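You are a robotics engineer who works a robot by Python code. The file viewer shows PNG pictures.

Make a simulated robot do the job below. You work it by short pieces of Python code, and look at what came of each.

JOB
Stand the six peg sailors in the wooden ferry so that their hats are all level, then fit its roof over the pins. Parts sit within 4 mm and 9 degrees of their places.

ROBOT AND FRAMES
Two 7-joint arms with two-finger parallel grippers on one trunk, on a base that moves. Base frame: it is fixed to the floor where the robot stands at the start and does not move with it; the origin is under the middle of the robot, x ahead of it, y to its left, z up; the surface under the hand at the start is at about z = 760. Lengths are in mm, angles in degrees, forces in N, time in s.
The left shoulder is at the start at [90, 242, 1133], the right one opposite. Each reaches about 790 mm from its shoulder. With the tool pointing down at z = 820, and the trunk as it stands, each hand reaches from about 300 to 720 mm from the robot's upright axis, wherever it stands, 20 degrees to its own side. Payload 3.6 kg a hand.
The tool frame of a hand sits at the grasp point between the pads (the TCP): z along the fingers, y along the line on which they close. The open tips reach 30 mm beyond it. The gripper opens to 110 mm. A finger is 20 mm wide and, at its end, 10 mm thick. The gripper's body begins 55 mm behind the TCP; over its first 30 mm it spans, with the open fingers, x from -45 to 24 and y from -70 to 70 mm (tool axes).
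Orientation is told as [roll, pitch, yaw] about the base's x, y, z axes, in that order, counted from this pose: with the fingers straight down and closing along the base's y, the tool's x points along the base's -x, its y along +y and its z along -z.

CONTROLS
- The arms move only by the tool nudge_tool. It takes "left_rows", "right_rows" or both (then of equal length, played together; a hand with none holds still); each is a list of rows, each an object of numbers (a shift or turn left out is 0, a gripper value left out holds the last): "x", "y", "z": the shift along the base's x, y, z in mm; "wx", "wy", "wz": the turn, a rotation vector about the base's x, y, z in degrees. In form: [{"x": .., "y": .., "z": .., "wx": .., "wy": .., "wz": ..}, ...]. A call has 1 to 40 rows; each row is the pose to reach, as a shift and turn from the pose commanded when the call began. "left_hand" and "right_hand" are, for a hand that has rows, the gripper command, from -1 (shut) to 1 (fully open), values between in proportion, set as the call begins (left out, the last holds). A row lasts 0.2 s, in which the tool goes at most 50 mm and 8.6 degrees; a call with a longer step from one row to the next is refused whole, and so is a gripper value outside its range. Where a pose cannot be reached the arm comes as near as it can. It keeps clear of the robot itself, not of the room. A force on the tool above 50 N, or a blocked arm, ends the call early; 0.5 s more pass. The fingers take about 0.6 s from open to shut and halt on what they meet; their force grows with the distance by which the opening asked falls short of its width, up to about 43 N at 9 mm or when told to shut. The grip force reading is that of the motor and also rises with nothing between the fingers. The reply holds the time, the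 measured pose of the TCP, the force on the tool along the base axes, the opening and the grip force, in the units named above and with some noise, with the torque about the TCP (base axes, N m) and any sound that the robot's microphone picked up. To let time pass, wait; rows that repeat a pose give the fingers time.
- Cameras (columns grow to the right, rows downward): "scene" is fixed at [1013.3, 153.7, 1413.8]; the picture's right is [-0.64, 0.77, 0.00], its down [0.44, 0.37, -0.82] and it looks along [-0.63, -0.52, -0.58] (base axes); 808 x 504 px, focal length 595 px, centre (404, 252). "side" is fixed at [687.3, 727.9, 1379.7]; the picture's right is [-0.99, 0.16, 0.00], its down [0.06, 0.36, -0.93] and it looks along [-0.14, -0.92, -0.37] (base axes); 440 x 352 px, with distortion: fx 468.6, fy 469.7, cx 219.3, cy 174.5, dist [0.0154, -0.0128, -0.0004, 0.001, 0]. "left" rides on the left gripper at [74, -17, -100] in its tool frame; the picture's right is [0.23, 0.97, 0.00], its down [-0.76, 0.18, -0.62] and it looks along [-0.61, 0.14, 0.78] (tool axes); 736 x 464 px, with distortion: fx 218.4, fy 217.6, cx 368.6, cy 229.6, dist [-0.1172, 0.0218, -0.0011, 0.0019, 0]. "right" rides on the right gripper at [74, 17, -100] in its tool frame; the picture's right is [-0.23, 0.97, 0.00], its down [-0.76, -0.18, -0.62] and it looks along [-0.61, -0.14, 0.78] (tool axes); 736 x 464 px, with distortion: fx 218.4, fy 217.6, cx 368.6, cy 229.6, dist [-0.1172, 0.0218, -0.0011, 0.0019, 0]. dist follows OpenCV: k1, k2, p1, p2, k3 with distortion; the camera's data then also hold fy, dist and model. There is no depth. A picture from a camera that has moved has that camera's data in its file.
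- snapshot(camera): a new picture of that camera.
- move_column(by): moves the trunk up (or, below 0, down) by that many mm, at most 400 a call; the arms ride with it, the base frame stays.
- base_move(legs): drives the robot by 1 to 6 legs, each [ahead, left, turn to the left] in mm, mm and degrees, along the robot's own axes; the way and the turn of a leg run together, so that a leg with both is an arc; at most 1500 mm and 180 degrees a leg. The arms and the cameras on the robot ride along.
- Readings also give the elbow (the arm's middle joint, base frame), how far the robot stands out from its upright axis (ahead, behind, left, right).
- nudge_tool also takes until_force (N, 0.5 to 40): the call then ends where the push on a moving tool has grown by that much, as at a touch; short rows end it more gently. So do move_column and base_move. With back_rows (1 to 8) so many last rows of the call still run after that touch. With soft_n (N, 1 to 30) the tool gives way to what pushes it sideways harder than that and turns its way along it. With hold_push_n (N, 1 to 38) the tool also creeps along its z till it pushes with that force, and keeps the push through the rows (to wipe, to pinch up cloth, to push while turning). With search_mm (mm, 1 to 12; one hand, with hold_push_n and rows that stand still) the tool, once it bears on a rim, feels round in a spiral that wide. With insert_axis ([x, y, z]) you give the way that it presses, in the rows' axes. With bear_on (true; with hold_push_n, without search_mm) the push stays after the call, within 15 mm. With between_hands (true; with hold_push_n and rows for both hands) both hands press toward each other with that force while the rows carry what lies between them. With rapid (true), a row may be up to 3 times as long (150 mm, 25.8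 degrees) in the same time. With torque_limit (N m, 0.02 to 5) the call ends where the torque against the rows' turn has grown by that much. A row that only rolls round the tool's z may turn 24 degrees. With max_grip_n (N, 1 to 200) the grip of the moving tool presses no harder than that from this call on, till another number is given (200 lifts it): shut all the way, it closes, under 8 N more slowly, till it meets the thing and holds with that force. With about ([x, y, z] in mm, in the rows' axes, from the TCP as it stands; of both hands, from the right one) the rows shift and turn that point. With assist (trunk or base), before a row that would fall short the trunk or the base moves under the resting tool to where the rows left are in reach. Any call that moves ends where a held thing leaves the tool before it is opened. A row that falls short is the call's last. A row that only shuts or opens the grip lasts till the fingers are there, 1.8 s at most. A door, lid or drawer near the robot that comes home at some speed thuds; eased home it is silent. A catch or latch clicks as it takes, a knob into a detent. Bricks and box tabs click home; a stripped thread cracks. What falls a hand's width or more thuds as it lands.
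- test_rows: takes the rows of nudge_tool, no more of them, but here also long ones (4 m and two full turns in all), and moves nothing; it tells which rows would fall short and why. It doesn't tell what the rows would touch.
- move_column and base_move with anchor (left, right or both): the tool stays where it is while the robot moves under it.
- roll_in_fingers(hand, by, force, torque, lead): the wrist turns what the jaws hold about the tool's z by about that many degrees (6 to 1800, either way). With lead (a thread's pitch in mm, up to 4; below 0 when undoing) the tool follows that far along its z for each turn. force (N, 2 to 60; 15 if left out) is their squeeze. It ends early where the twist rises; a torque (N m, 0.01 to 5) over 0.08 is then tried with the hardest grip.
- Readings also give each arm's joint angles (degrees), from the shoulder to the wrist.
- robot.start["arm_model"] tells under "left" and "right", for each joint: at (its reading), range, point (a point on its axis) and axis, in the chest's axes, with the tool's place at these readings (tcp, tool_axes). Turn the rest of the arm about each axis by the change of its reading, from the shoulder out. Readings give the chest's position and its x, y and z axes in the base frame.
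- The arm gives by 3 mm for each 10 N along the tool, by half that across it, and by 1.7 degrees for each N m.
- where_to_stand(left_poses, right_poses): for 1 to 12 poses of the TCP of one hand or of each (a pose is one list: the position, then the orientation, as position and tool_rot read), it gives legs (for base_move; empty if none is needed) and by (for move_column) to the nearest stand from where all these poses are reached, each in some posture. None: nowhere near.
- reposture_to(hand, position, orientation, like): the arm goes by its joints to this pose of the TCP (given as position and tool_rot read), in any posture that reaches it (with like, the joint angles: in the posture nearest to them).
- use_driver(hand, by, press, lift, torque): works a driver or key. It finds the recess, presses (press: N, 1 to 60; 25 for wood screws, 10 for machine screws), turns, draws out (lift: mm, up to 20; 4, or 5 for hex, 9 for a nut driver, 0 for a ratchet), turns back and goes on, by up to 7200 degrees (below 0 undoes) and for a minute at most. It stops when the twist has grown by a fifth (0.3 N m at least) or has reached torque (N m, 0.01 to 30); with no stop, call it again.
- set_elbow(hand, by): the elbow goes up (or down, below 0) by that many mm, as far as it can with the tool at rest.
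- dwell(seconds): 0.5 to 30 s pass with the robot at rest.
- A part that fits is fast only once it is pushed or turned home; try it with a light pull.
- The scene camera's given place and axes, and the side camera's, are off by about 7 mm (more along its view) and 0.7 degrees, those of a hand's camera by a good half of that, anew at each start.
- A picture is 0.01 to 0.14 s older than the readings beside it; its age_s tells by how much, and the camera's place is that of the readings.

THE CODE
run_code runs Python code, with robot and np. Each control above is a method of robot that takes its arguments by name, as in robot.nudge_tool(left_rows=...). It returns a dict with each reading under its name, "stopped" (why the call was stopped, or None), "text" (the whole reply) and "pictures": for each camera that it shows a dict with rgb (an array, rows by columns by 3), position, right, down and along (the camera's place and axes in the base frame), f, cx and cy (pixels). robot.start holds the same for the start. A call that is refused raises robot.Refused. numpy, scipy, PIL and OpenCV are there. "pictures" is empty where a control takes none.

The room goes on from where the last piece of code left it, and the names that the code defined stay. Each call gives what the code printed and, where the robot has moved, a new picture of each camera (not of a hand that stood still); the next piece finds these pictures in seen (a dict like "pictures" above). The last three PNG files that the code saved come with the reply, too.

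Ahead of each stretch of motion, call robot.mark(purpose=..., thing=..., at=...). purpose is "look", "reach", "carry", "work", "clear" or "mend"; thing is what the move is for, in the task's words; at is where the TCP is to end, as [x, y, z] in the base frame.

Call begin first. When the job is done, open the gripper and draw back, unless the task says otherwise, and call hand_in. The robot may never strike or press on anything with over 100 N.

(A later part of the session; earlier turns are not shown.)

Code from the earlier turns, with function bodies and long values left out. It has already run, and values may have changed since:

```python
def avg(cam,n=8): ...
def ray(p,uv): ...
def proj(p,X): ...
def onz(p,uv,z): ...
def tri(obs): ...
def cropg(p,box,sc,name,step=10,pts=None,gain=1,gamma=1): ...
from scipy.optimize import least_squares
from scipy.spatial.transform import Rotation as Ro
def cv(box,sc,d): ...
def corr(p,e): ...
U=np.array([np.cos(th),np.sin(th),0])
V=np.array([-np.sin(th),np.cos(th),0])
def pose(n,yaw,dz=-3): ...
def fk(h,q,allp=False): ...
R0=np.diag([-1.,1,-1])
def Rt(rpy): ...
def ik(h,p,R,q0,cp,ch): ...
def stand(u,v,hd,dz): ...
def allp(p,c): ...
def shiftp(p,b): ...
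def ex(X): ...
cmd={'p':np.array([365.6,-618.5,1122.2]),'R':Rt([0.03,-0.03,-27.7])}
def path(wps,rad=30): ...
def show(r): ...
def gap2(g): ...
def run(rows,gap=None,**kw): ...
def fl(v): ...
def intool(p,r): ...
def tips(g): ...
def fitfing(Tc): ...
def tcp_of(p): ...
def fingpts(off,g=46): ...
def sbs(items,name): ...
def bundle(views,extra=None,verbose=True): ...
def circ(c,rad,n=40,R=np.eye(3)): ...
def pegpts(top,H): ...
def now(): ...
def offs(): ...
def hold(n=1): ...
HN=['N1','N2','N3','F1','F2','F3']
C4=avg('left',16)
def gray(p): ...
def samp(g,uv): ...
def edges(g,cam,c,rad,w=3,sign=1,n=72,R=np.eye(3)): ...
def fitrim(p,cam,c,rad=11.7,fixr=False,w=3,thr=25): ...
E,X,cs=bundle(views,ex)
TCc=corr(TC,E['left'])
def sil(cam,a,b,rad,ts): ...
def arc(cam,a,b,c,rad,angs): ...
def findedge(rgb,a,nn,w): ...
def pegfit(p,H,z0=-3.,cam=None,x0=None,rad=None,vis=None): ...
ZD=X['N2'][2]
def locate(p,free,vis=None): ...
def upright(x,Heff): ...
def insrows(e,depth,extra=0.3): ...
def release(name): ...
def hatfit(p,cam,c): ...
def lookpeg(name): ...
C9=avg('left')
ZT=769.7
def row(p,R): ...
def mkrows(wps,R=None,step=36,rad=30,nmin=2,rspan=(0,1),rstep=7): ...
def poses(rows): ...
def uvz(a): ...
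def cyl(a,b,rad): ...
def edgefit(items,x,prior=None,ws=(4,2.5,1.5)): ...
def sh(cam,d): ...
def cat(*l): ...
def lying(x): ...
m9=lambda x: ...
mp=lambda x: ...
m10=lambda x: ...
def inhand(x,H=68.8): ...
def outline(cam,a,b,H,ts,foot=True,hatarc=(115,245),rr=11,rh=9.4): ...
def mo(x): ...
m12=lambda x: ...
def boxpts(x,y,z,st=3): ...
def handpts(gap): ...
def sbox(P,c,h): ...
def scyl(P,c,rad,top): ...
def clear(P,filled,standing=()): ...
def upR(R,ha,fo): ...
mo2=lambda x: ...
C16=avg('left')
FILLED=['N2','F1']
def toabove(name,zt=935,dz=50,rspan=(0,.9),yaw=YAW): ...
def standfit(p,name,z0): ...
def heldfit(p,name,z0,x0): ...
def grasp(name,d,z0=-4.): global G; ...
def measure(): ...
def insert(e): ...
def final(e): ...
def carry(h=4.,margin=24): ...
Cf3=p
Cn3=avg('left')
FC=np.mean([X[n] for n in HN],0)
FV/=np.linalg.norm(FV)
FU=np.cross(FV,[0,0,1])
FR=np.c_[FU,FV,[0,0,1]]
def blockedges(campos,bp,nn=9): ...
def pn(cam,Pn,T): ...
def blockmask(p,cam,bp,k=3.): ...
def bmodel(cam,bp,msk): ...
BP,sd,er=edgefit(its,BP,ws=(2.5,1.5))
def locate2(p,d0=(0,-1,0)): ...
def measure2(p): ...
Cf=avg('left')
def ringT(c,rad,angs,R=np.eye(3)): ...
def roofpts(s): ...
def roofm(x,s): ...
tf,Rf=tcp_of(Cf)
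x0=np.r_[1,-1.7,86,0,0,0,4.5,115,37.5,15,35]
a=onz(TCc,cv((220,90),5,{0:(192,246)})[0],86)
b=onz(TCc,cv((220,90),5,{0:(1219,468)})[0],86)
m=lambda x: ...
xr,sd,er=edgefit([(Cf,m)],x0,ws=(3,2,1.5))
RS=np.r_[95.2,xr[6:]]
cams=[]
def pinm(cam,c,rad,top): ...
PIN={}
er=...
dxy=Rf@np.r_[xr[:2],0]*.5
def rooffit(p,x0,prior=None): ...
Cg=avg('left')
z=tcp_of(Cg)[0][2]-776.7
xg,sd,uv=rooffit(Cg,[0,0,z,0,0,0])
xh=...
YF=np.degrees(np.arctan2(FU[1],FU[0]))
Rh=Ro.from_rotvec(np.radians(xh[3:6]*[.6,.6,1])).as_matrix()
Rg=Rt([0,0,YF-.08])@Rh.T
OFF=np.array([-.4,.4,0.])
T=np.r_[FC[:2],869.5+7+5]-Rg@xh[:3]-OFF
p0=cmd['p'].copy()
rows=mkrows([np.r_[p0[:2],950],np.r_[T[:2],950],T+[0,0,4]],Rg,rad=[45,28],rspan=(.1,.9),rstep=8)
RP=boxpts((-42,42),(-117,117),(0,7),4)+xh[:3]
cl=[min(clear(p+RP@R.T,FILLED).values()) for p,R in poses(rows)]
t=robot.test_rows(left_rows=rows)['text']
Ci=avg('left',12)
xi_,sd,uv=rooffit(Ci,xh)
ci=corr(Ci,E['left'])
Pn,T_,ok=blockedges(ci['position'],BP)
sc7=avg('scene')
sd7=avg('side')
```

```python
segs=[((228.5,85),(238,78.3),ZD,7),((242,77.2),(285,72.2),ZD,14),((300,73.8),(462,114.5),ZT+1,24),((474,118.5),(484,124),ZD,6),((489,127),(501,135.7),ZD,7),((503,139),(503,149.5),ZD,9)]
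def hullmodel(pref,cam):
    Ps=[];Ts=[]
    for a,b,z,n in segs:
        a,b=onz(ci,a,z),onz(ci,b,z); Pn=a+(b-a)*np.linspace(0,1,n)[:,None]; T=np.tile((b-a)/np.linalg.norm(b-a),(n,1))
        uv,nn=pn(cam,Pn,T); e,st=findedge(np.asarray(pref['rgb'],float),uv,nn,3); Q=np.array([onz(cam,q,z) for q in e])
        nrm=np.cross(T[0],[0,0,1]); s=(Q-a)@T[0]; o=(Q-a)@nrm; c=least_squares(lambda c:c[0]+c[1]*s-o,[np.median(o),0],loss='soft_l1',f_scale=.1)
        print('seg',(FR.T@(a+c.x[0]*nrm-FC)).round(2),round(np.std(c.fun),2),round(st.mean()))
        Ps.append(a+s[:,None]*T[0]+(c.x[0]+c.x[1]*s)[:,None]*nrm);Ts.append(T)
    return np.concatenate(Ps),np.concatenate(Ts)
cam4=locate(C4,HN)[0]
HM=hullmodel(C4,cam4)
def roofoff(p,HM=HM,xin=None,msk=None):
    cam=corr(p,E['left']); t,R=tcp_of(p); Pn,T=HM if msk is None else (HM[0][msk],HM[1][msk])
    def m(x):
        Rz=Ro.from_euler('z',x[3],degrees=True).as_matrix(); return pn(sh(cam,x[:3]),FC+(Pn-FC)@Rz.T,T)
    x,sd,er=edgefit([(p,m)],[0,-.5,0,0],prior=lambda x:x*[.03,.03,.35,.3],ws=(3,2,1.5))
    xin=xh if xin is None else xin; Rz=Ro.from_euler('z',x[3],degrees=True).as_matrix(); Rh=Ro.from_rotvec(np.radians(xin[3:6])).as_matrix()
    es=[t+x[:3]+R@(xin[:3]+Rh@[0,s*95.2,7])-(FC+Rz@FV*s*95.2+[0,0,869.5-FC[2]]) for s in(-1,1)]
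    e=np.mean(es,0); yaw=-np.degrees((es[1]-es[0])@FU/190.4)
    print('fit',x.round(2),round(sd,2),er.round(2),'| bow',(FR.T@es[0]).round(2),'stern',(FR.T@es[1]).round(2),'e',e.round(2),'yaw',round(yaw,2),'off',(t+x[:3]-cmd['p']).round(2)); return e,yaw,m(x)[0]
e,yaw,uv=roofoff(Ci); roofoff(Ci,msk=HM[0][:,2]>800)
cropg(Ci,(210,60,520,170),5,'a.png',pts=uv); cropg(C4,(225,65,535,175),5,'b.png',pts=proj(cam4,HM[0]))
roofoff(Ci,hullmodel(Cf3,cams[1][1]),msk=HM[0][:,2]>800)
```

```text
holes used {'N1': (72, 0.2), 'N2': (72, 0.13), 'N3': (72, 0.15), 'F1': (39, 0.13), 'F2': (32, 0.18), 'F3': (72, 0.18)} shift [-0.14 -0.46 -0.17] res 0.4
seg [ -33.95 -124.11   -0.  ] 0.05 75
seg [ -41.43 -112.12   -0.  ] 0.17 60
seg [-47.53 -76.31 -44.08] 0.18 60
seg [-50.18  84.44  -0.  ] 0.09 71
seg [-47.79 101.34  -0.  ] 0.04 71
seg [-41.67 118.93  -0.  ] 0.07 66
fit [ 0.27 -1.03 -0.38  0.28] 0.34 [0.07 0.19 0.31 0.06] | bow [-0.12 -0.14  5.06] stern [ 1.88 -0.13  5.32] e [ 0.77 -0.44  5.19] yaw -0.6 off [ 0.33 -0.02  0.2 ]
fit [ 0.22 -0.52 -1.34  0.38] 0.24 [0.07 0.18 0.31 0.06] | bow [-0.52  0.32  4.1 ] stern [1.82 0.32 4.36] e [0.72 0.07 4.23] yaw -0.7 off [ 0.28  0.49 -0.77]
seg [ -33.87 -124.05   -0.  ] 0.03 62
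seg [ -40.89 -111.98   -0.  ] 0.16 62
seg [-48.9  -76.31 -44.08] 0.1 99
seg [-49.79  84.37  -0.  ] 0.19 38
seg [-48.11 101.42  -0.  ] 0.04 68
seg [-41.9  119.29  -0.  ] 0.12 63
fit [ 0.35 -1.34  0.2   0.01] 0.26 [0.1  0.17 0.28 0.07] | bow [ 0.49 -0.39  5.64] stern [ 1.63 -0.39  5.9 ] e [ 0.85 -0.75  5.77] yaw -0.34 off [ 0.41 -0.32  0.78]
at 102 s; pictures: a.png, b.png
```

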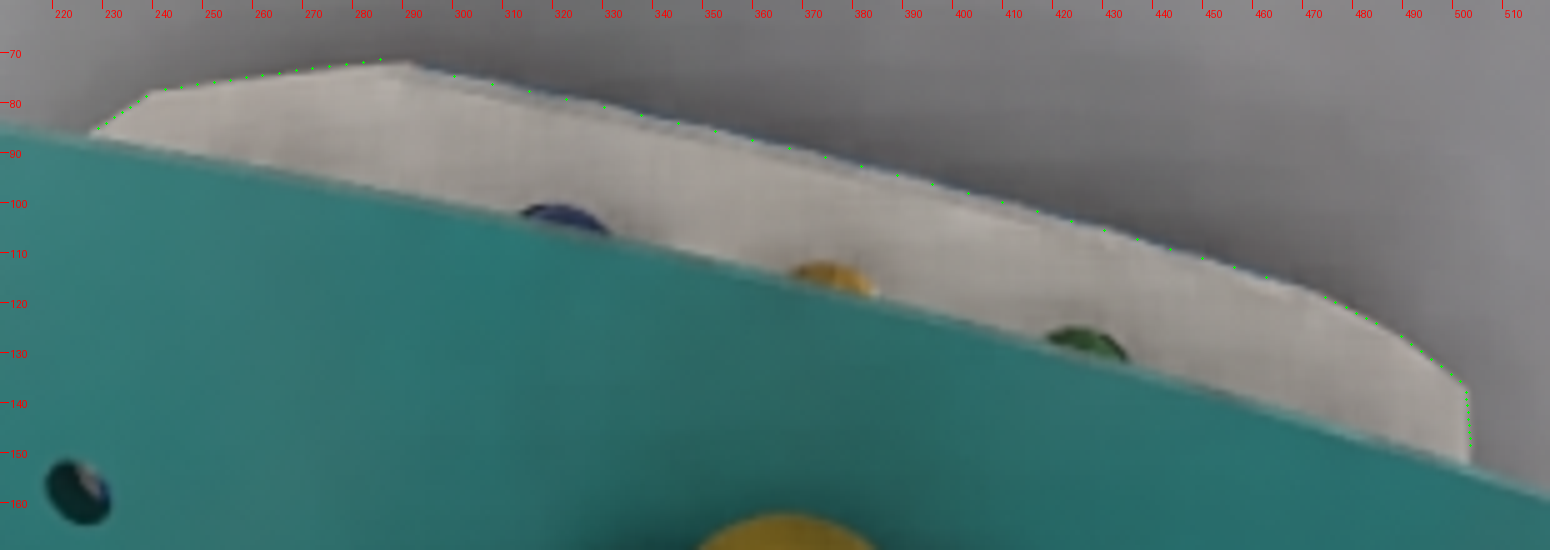

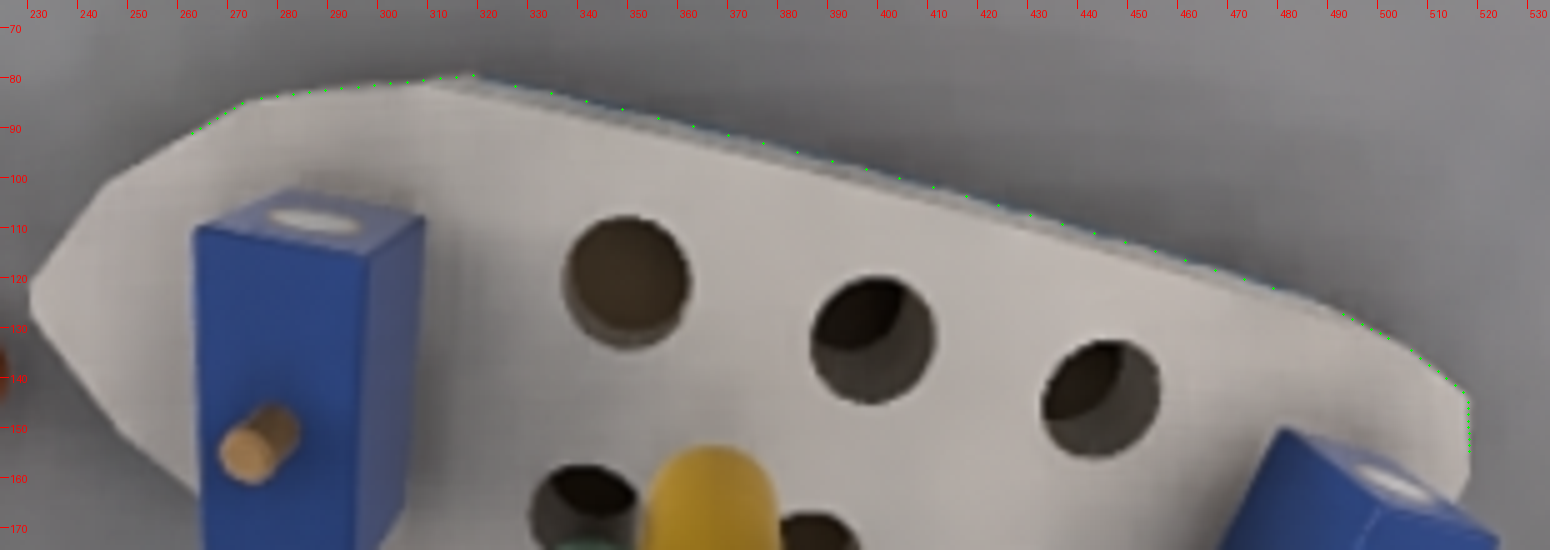

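```python
def fit6(p):
    cam=locate2(p)[0]; msk=blockmask(p,cam,BP,2.5); Pn,T,_=blockedges(cam['position'],BP)
    x,sd,er=edgefit([(p,lambda x:pn(corr(cam,x),Pn[msk],T[msk]))],np.zeros(6),prior=lambda x:x*[.1,.1,.1,1.5,1.5,1.5],ws=(2,1.5)); print('6dof',x.round(2),round(sd,2)); return corr(cam,x)
def lineyaw(p,cam,u,z,v0,v1,w=1.6,sign=None):
    Pn=np.array([FC+u*FU+v*FV+[0,0,z-FC[2]] for v in np.linspace(v0,v1,120)]); T=np.tile(FV,(120,1))
    for ww in(w,1.2):
        uv,nn=pn(cam,Pn,T); e,st=findedge(np.asarray(p['rgb'],float),uv,nn,ww); Q=(np.array([onz(cam,q,z) for q in e])-FC)@FR
        c=least_squares(lambda c:c[0]+c[1]*Q[:,1]-Q[:,0],[np.median(Q[:,0]),0],loss='soft_l1',f_scale=.15); Pn=FC+np.c_[c.x[0]+c.x[1]*Q[:,1],Q[:,1],Q[:,2]]@FR.T
    return round(c.x[0],2),round(-np.degrees(c.x[1]),2),round(np.std(c.fun),2),round(st.mean())
R6={k:fit6(p) for k,p in dict(C4=C4,Cf3=Cf3,Cn3=Cn3).items()}
print('C4 bottom',lineyaw(C4,R6['C4'],-47.6,ZT+1,-75,70),'deck',lineyaw(C4,R6['C4'],-48,ZD,-70,40))
print('Cf3 deck',lineyaw(Cf3,R6['Cf3'],-48.5,ZD,-75,80))
print('now bottom',lineyaw(Ci,ci,-47.9,ZT+1,-75,70),'deck',lineyaw(Ci,ci,-48.3,ZD,-70,40))
t,R=tcp_of(Ci); rc=t+R@xh[:3]; print('roof edge',lineyaw(Ci,ci,(rc-FC)@FU-42,rc[2]-7,-95,95),Ro.from_matrix(R@R0).as_euler('xyz',degrees=True))
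segs=[((228.5,85),(238,78.3),ZD,9),((242,77.2),(268,74.0),ZD,14),((300,73.8),(445,109.5),ZT+1,24),((489,127),(501,135.7),ZD,9),((503,139),(503,149.5),ZD,9)]
HM4=hullmodel(C4,R6['C4']); HM3=hullmodel(Cf3,R6['Cf3']); dk=HM4[0][:,2]>800
roofoff(Ci,HM4); roofoff(Ci,HM4,msk=dk); roofoff(Ci,HM3,msk=dk)
cropg(Ci,(270,62,510,155),6.5,'a.png',gain=1.25,gamma=2.5)
```

```text
edges 82 shift [-0.18 -0.65 -0.19] 0.18 [0.06 0.05 0.1 ]
6dof [ 0.16  0.07 -0.   -0.01  0.03  0.04] 0.17
edges 86 shift [ 0.9  -1.54  0.05] 0.49 [0.05 0.05 0.07]
6dof [ 0.31  0.76  0.47 -0.23  0.14 -0.14] 0.37
edges 75 shift [ 1.12 -0.67 -0.77] 0.23 [0.04 0.06 0.07]
6dof [ 0.01  0.37  0.04 -0.09  0.   -0.06] 0.21
C4 bottom (np.float64(-47.41), np.float64(-0.03), np.float64(0.2), 59) deck (np.float64(-48.11), np.float64(-0.04), np.float64(0.11), 40)
Cf3 deck (np.float64(-48.2), np.float64(-0.06), np.float64(0.08), 96)
now bottom (np.float64(-48.31), np.float64(0.04), np.float64(0.18), 65) deck (np.float64(-48.91), np.float64(0.08), np.float64(0.19), 18)
roof edge (np.float64(-41.87), np.float64(-0.34), np.float64(0.13), 34) [ -0.21940006   0.11624781 -21.43378026]
seg [ -34.03 -124.17   -0.  ] 0.05 74
seg [ -41.44 -112.12   -0.  ] 0.14 61
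seg [-47.5  -76.31 -44.08] 0.23 59
seg [-47.74 101.33  -0.  ] 0.04 70
seg [-41.55 118.73  -0.  ] 0.07 66
seg [ -34.09 -124.21   -0.  ] 0.03 61
seg [ -41.13 -112.04   -0.  ] 0.06 71
seg [-49.32 -76.31 -44.08] 0.12 97
seg [-47.81 101.34  -0.  ] 0.05 67
seg [-41.88 119.26  -0.  ] 0.11 62
fit [ 0.2  -1.27 -0.45  0.25] 0.33 [0.07 0.17 0.27 0.06] | bow [-0.06 -0.38  4.99] stern [ 1.85 -0.38  5.25] e [ 0.7  -0.68  5.12] yaw -0.57 off [ 0.26 -0.25  0.12]
fit [ 0.1  -0.79 -1.47  0.32] 0.19 [0.07 0.16 0.28 0.05] | bow [-0.44  0.02  3.97] stern [1.7  0.03 4.22] e [ 0.6  -0.2   4.09] yaw -0.65 off [ 0.16  0.22 -0.9 ]
fit [ 0.2  -1.34  0.14  0.11] 0.11 [0.07 0.15 0.25 0.05] | bow [ 0.2  -0.45  5.58] stern [ 1.65 -0.44  5.84] e [ 0.7  -0.75  5.71] yaw -0.43 off [ 0.26 -0.32  0.71]
at 102 s; pictures: a.png
```

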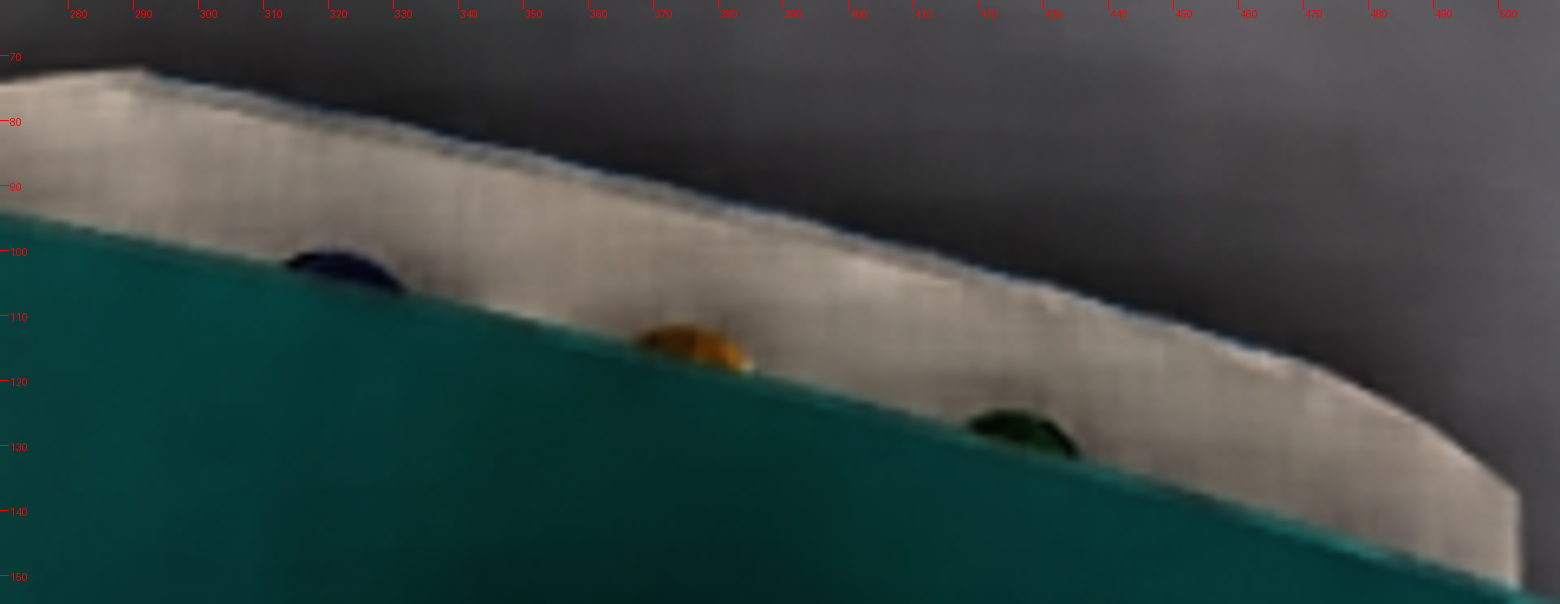

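```python
e,yaw,uv=roofoff(Ci,HM3,msk=dk)
c=dict(x=float(-e[0]),y=float(-e[1]*.9),wz=float(-yaw),wx=0.05)
r=run([dict(c,z=-1.8),dict(c,z=-3.2),dict(c,z=-3.9)])
Cj=avg('left',12); xj,sd,_=rooffit(Cj,xh); e,yaw,uv=roofoff(Cj,HM3,msk=dk)
cj=corr(Cj,E['left']); t,R=tcp_of(Cj); rc=t+R@xh[:3]
print(lineyaw(Cj,cj,-47.7,ZT+1,-75,70),lineyaw(Cj,cj,(rc-FC)@FU-42,rc[2]-7,-95,95))
sbs([(Cj,(205,140,245,175),14),(Cj,(470,195,510,230),14)],'a.png')
```

```text
fit [ 0.2  -1.34  0.14  0.11] 0.11 [0.07 0.15 0.25 0.05] | bow [ 0.2  -0.45  5.58] stern [ 1.65 -0.44  5.84] e [ 0.7  -0.75  5.71] yaw -0.43 off [ 0.26 -0.32  0.71]
t 102.4 stop None | pos [609.2, -535.6, 915.0] rot [-0.1, 0.1, -20.8] cmd [ 610.3 -537.2  913.3] F [0.7, -0.2, -1.1] M [0.0, 0.03, 0.02] gap 31.2 grip 33.5 q [88.8, 33.7, -77.9, 96.0, 120.2, -118.3, 107.4] chest [135.2, -461.9, 1136.5]
{"left joints allow a turn about the tool's z of": [300.0, -70.0]}
roof [ 1.870e+00  4.000e-02  3.569e+01 -2.100e-01 -3.200e-01  1.000e-02] 0.34 [0.04 0.1  0.07 0.07 0.21 0.04]
fit [0.99 0.42 0.88 0.12] 0.12 [0.07 0.15 0.26 0.05] | bow [-0.21  0.42  3.01] stern [-0.39  0.42  3.02] e [-0.13  0.5   3.01] yaw 0.05 off [0.11 0.33 1.92]
(np.float64(-48.3), np.float64(0.02), np.float64(0.18), 65) (np.float64(-43.21), np.float64(0.17), np.float64(0.13), 35)
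at 102 s; pictures: scene, left, side, a.png
```

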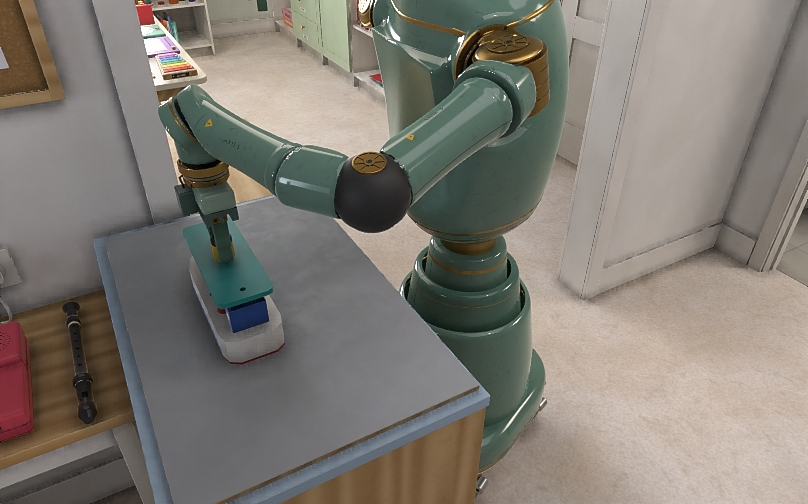

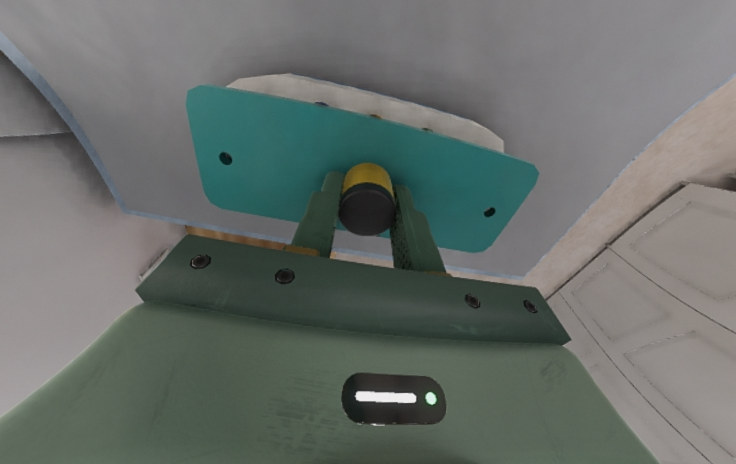

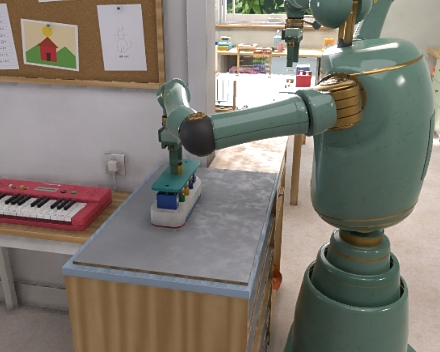

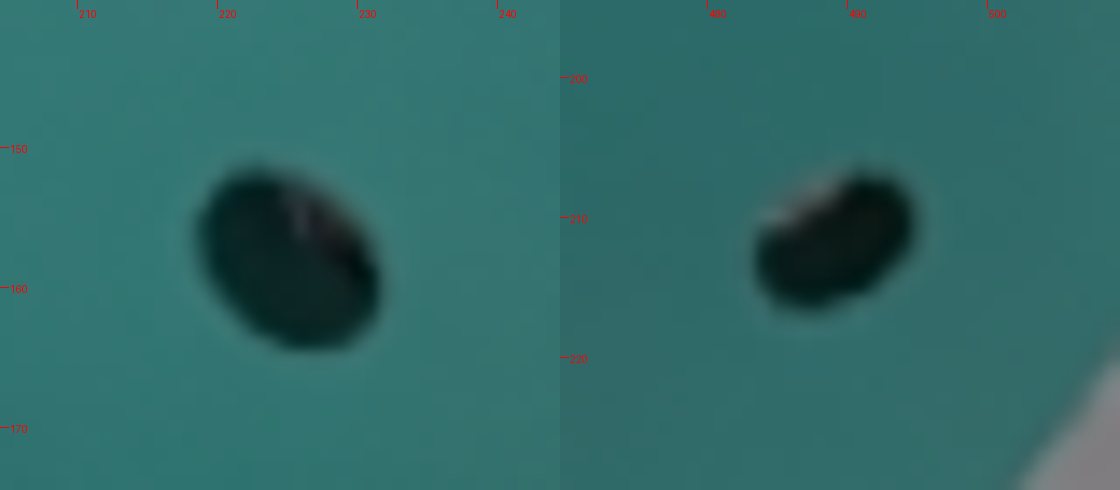

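```python
pc,Rc=cmd['p'].copy(),cmd['R'].copy()
r=run([dict(x=.1,y=-.15,z=float(-z)) for z in(1.2,2.4,3.6,5,7.5,10.5,13,14.6,15.6)],until_force=4)
Ck=avg('left',12); xk,sd,_=rooffit(Ck,xh)
sbs([(Ck,(200,135,250,180),12),(Ck,(465,190,515,235),12)],'a.png')
sc8=avg('scene'); sd8=avg('side')
sbs([(sc8,(170,200,290,345),6),(sd8,(145,145,210,225),11)],'b.png')
```

```text
t 105.0 stop stopped in row 9 (left hand): the force on the tool changed by as much as was asked; the commanded pose now lies on the row's line, as far along as the tool got | pos [609.9, -536.6, 900.6] rot [-0.1, 0.2, -20.9] cmd [ 609.9 -536.6  900.6] F [-0.4, 0.6, -2.4] M [0.0, -0.01, -0.03] gap 31.2 grip 33.8 q [87.1, 33.4, -77.9, 95.4, 117.9, -116.9, 106.2] chest [135.1, -461.9, 1136.5]
{"left joints allow a turn about the tool's z of": [300.0, -70.0], 'stopped in row 9 (left hand)': "the force on the tool changed by as much as was asked; the commanded pose now lies on the row's line, as far along as the tool got"}
roof [ 1.82 -0.09 35.78 -0.24 -0.3  -0.  ] 0.35 [0.04 0.09 0.07 0.07 0.2  0.04]
at 105 s; pictures: scene, left, side, a.png, b.png
```

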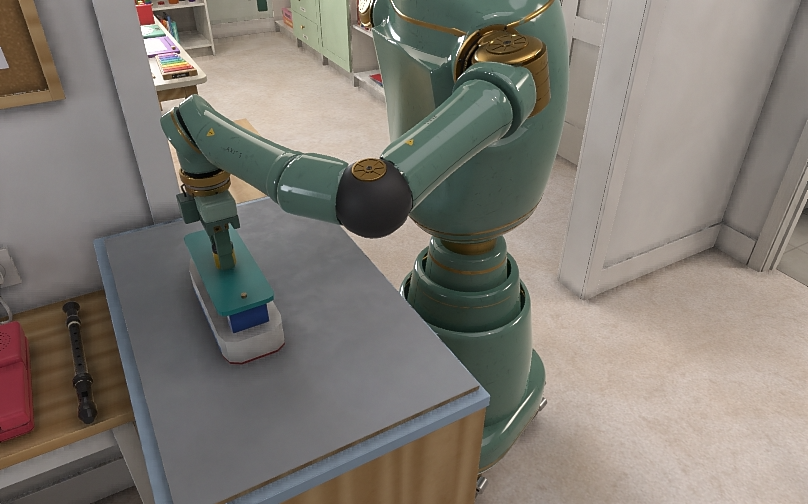

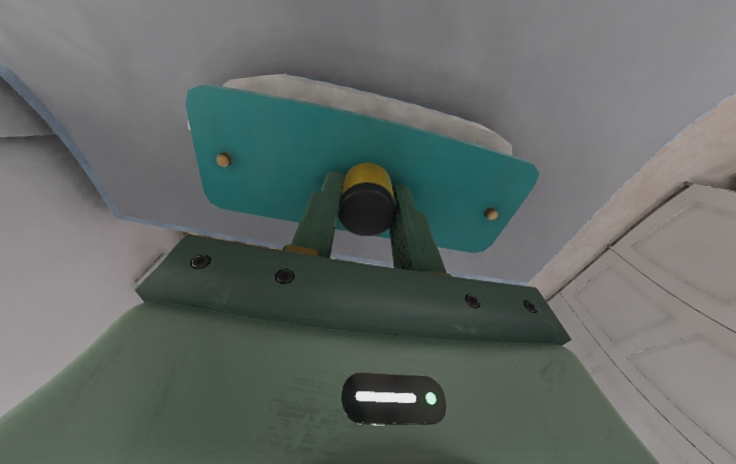

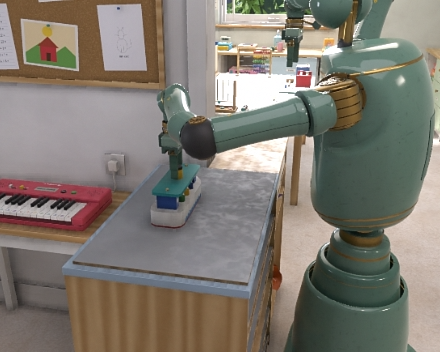

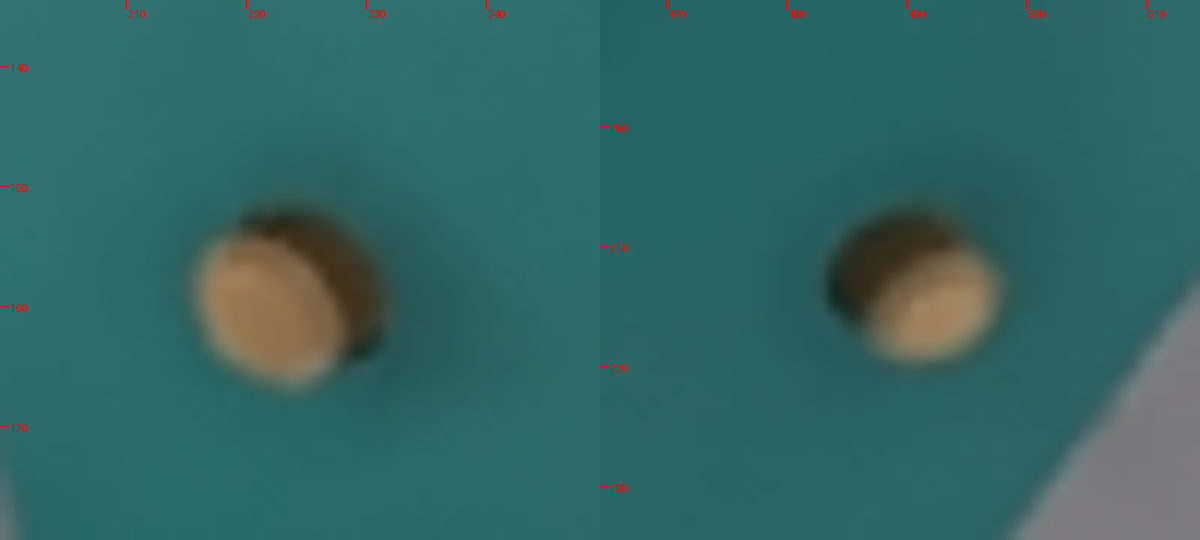

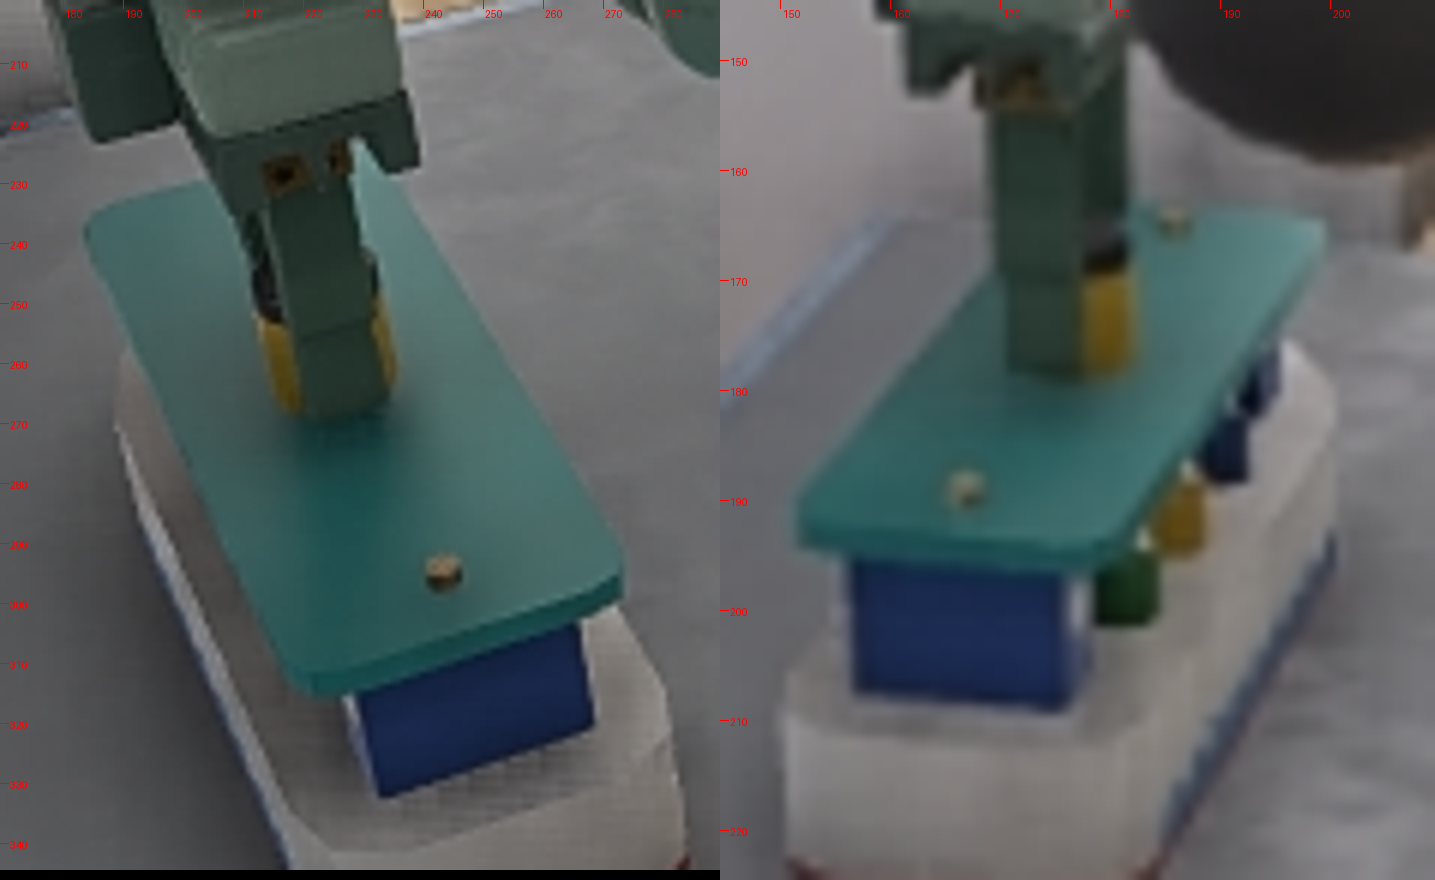

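```python
cmd['p']=np.r_[pc[:2]+[.1,-.15],900.]; cmd['R']=Rc
def stick(p):
    out=[]
    for s,uv in((-1,(221.5,160)),(1,(492.5,215))):
        Rh=Ro.from_rotvec(np.radians(xk[3:6])).as_matrix(); c=xk[:3]+Rh@[0,s*95.2,0]
        x,sd,er=edgefit([(p,lambda x:pn(TCc,*ringT(c+[x[1],x[2],-x[0]],3.95,np.arange(0,360,15.))))],[4.7,0,0],prior=lambda x:x[1:]*3,ws=(2,1.5)); out.append((round(x[0],2),round(sd,2)))
    return out
print(stick(Ck))
robot.mark(purpose='work',thing='ferry roof',at=fl(cmd['p']-[0,0,1.5]))
r=run([dict(z=-1.5),dict(z=-2.7),dict(z=-3.5)]); print([l for l in r['text'].split('\n') if 'sound' in l or 'heard' in l])
Cl=avg('left',12); xk,sd,_=rooffit(Cl,xk); print(stick(Cl))
sbs([(Cl,(200,135,250,180),12),(Cl,(465,190,515,235),12)],'a.png')
```

```text
[(np.float64(4.04), np.float64(0.15)), (np.float64(5.06), np.float64(0.26))]
t 105.6 stop None | pos [609.8, -536.4, 900.4] rot [-0.1, 0.0, -20.9] cmd [ 610.4 -537.4  896.5] F [-1.2, -2.6, 5.2] M [0.09, -0.02, -0.01] gap 31.2 grip 34.5 q [87.0, 33.5, -77.9, 95.5, 117.7, -116.8, 106.1] chest [133.8, -462.3, 1137.8]
{"left joints allow a turn about the tool's z of": [300.0, -70.0]}
[]
roof [ 1.850e+00  3.000e-02  3.577e+01 -1.900e-01 -2.600e-01 -5.000e-02] 0.36 [0.04 0.1  0.07 0.07 0.18 0.04]
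[(np.float64(4.42), np.float64(0.22)), (np.float64(5.16), np.float64(0.19))]
at 106 s; pictures: scene, side, a.png
```

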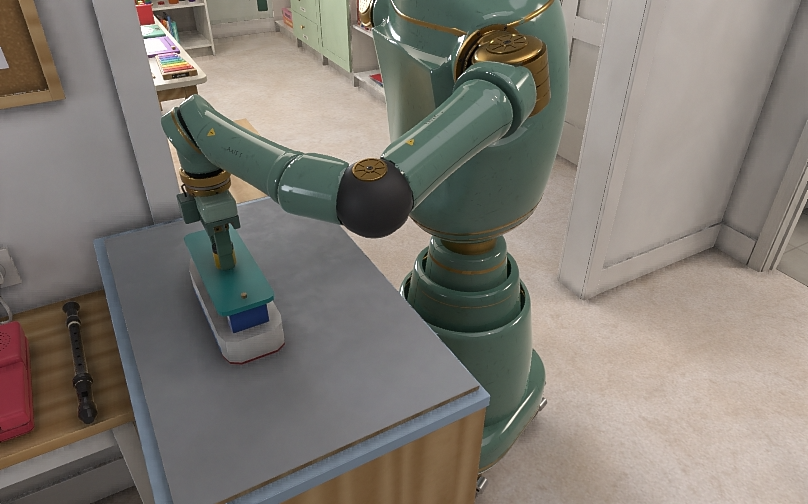

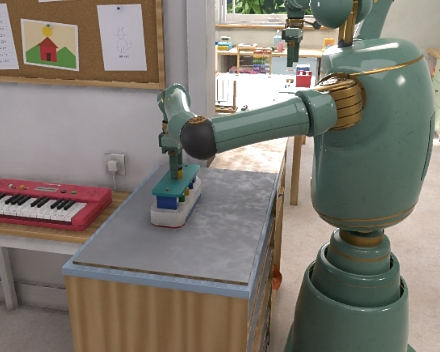

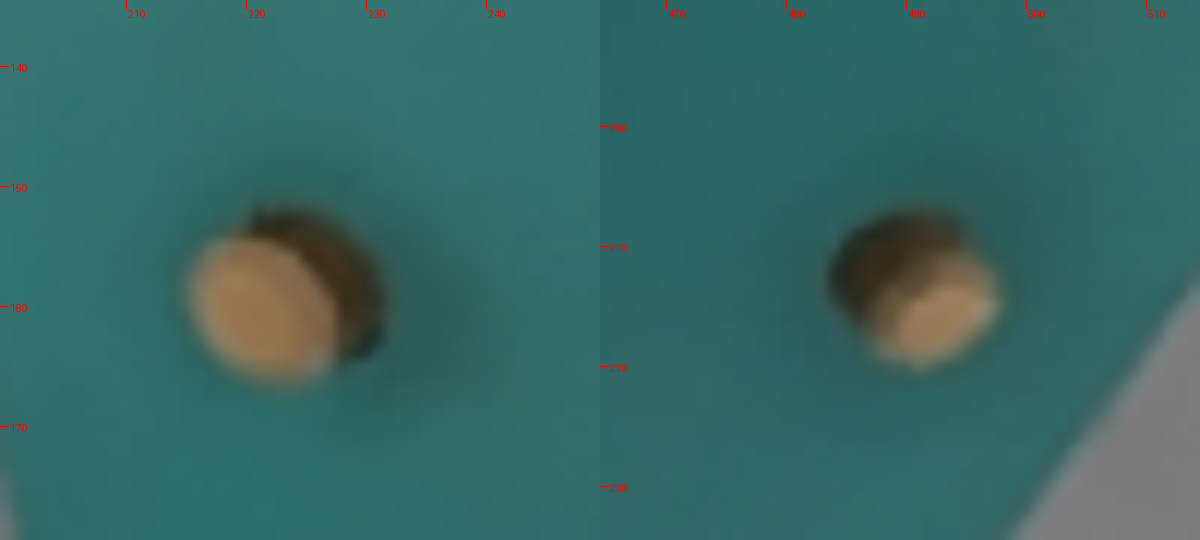

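```python
end=FC-150*U+40*V; end[2]=1040
robot.mark(purpose='clear',thing='ferry roof',at=fl(end))
r=run([dict(z=2.6),dict(z=3.2),dict(z=3.2)],gap=70)
assert r['left_finger_gap']>50
p0=cmd['p'].copy(); rows=mkrows([p0+[0,0,90],end],rad=40)
t=robot.test_rows(left_rows=rows)['text']; print(t); assert 'every row' in t
r=run(rows,gap=110)
sc9=avg('scene'); sd9=avg('side'); Cz=avg('left'); rt9=avg('right')
def rect(z): return np.array([FC+FR@[u,v,z-FC[2]] for u,v in [(u,116.3) for u in np.linspace(-30,30,9)]+[(s*42,v) for s in(1,-1) for v in np.linspace(-100,100,12)]])
PP=np.r_[rect(856.2),rect(864.4)]
sbs([(sc9,(170,215,295,370),6,proj(cs[0],PP)),(sd9,(145,150,210,232),11,proj(cs[1],PP))],'a.png')
sbs([(Cz,(220,130,480,270),3.4),(rt9,(560,100,736,240),3.4)],'b.png')
```

```text
t 106.4 stop None | pos [609.4, -536.6, 900.1] rot [-0.1, 0.1, -20.9] cmd [ 610.4 -537.4  899.7] F [0.3, 0.3, 0.5] M [-0.02, 0.0, 0.0] gap 70.0 grip 0.1 q [87.0, 33.4, -78.0, 95.6, 117.7, -116.8, 106.3] chest [134.3, -462.2, 1137.6]
{"left joints allow a turn about the tool's z of": [300.0, -70.0]}
every row is in reach
t 109.0 stop None | pos [482.3, -445.4, 1040.6] rot [-0.1, 0.1, -20.9] cmd [ 483.4 -445.2 1040. ] F [0.2, -0.1, -0.9] M [-0.03, 0.01, -0.02] gap 109.9 grip 0.0 q [113.9, 48.6, -82.6, 130.7, 148.2, -119.8, 131.2] chest [136.1, -462.5, 1135.9]
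{"left joints allow a turn about the tool's z of": [330.0, -90.0]}
at 109 s; pictures: scene, left, side, a.png, b.png
```

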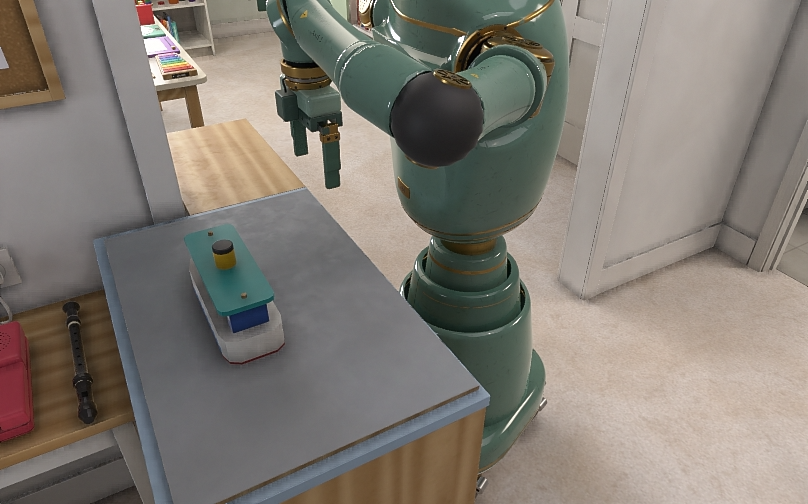

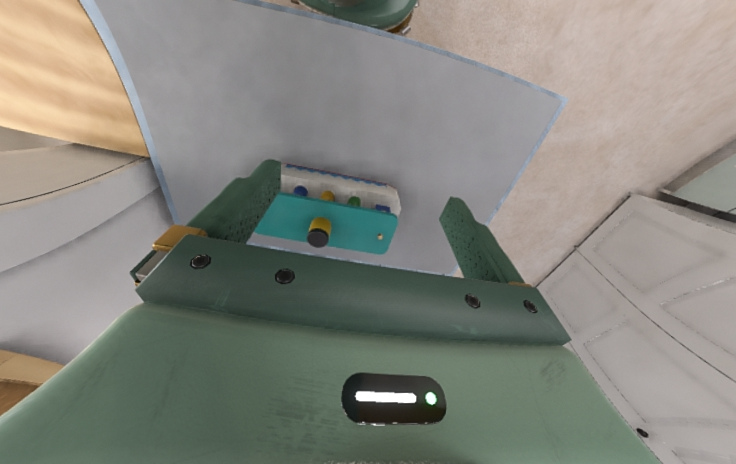

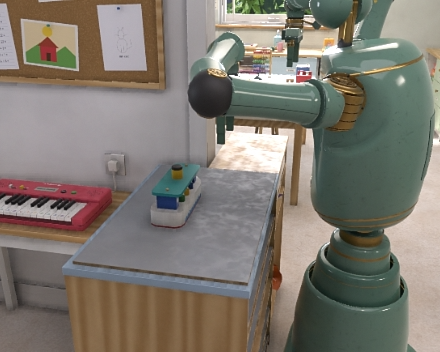

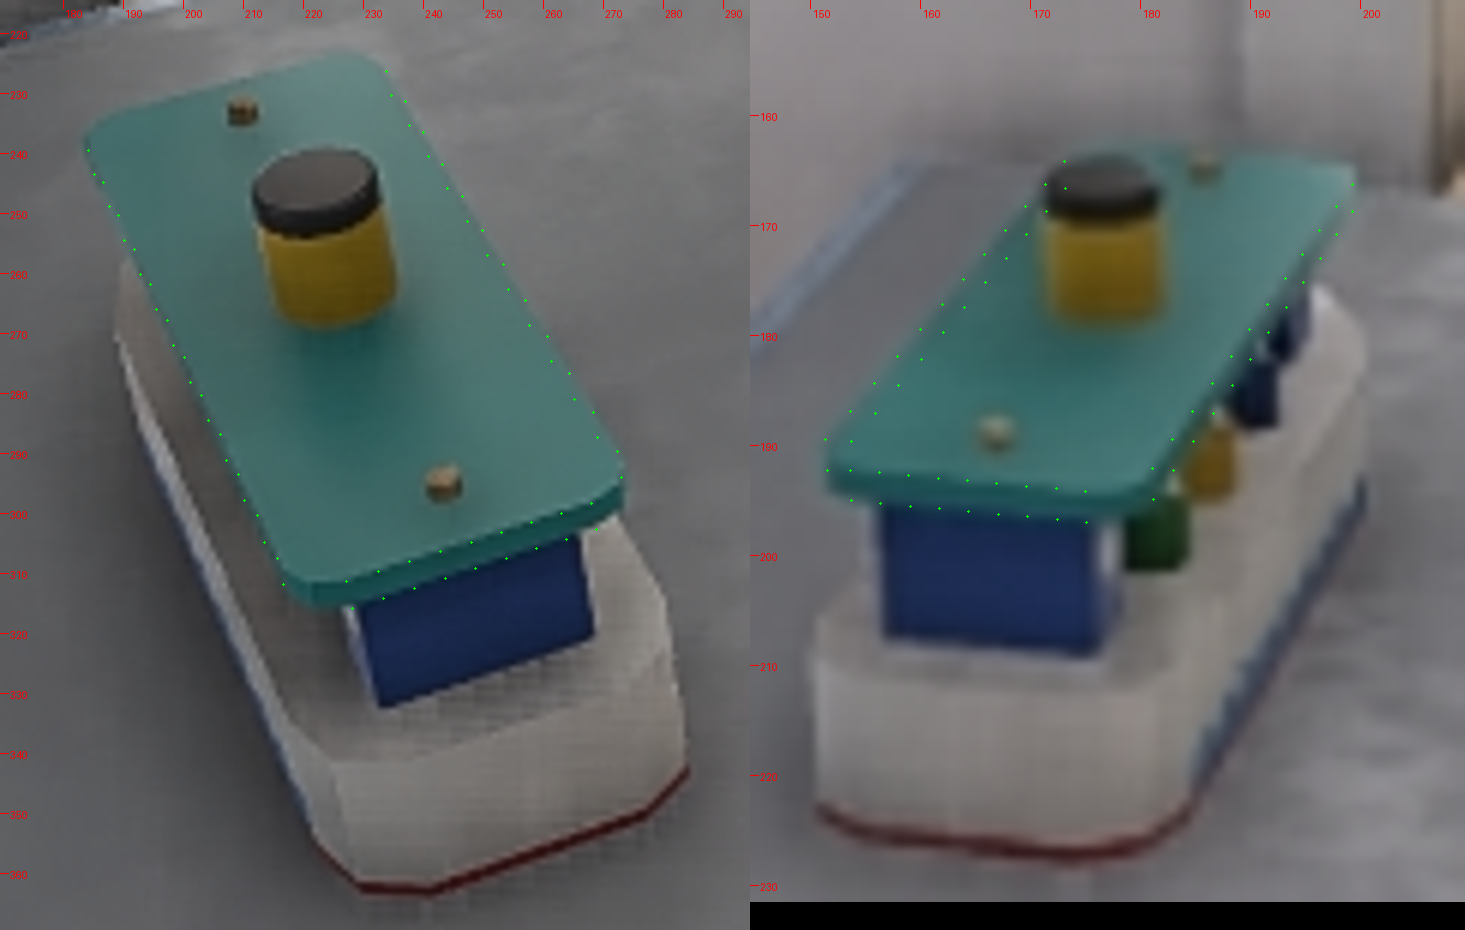

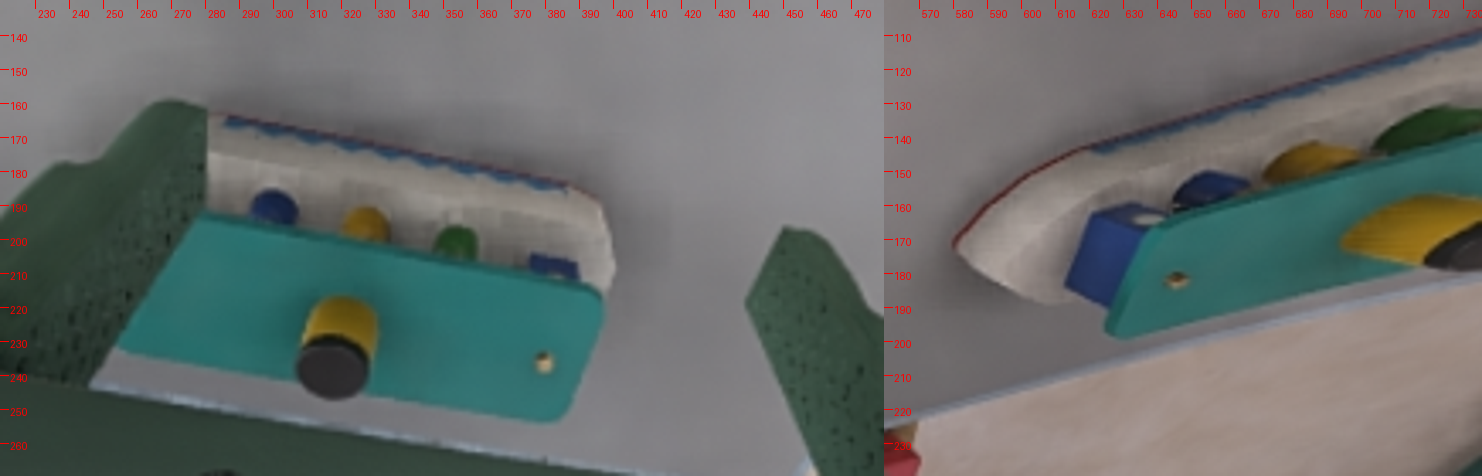

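Request:
hand_in()

```text
Handed in.
```

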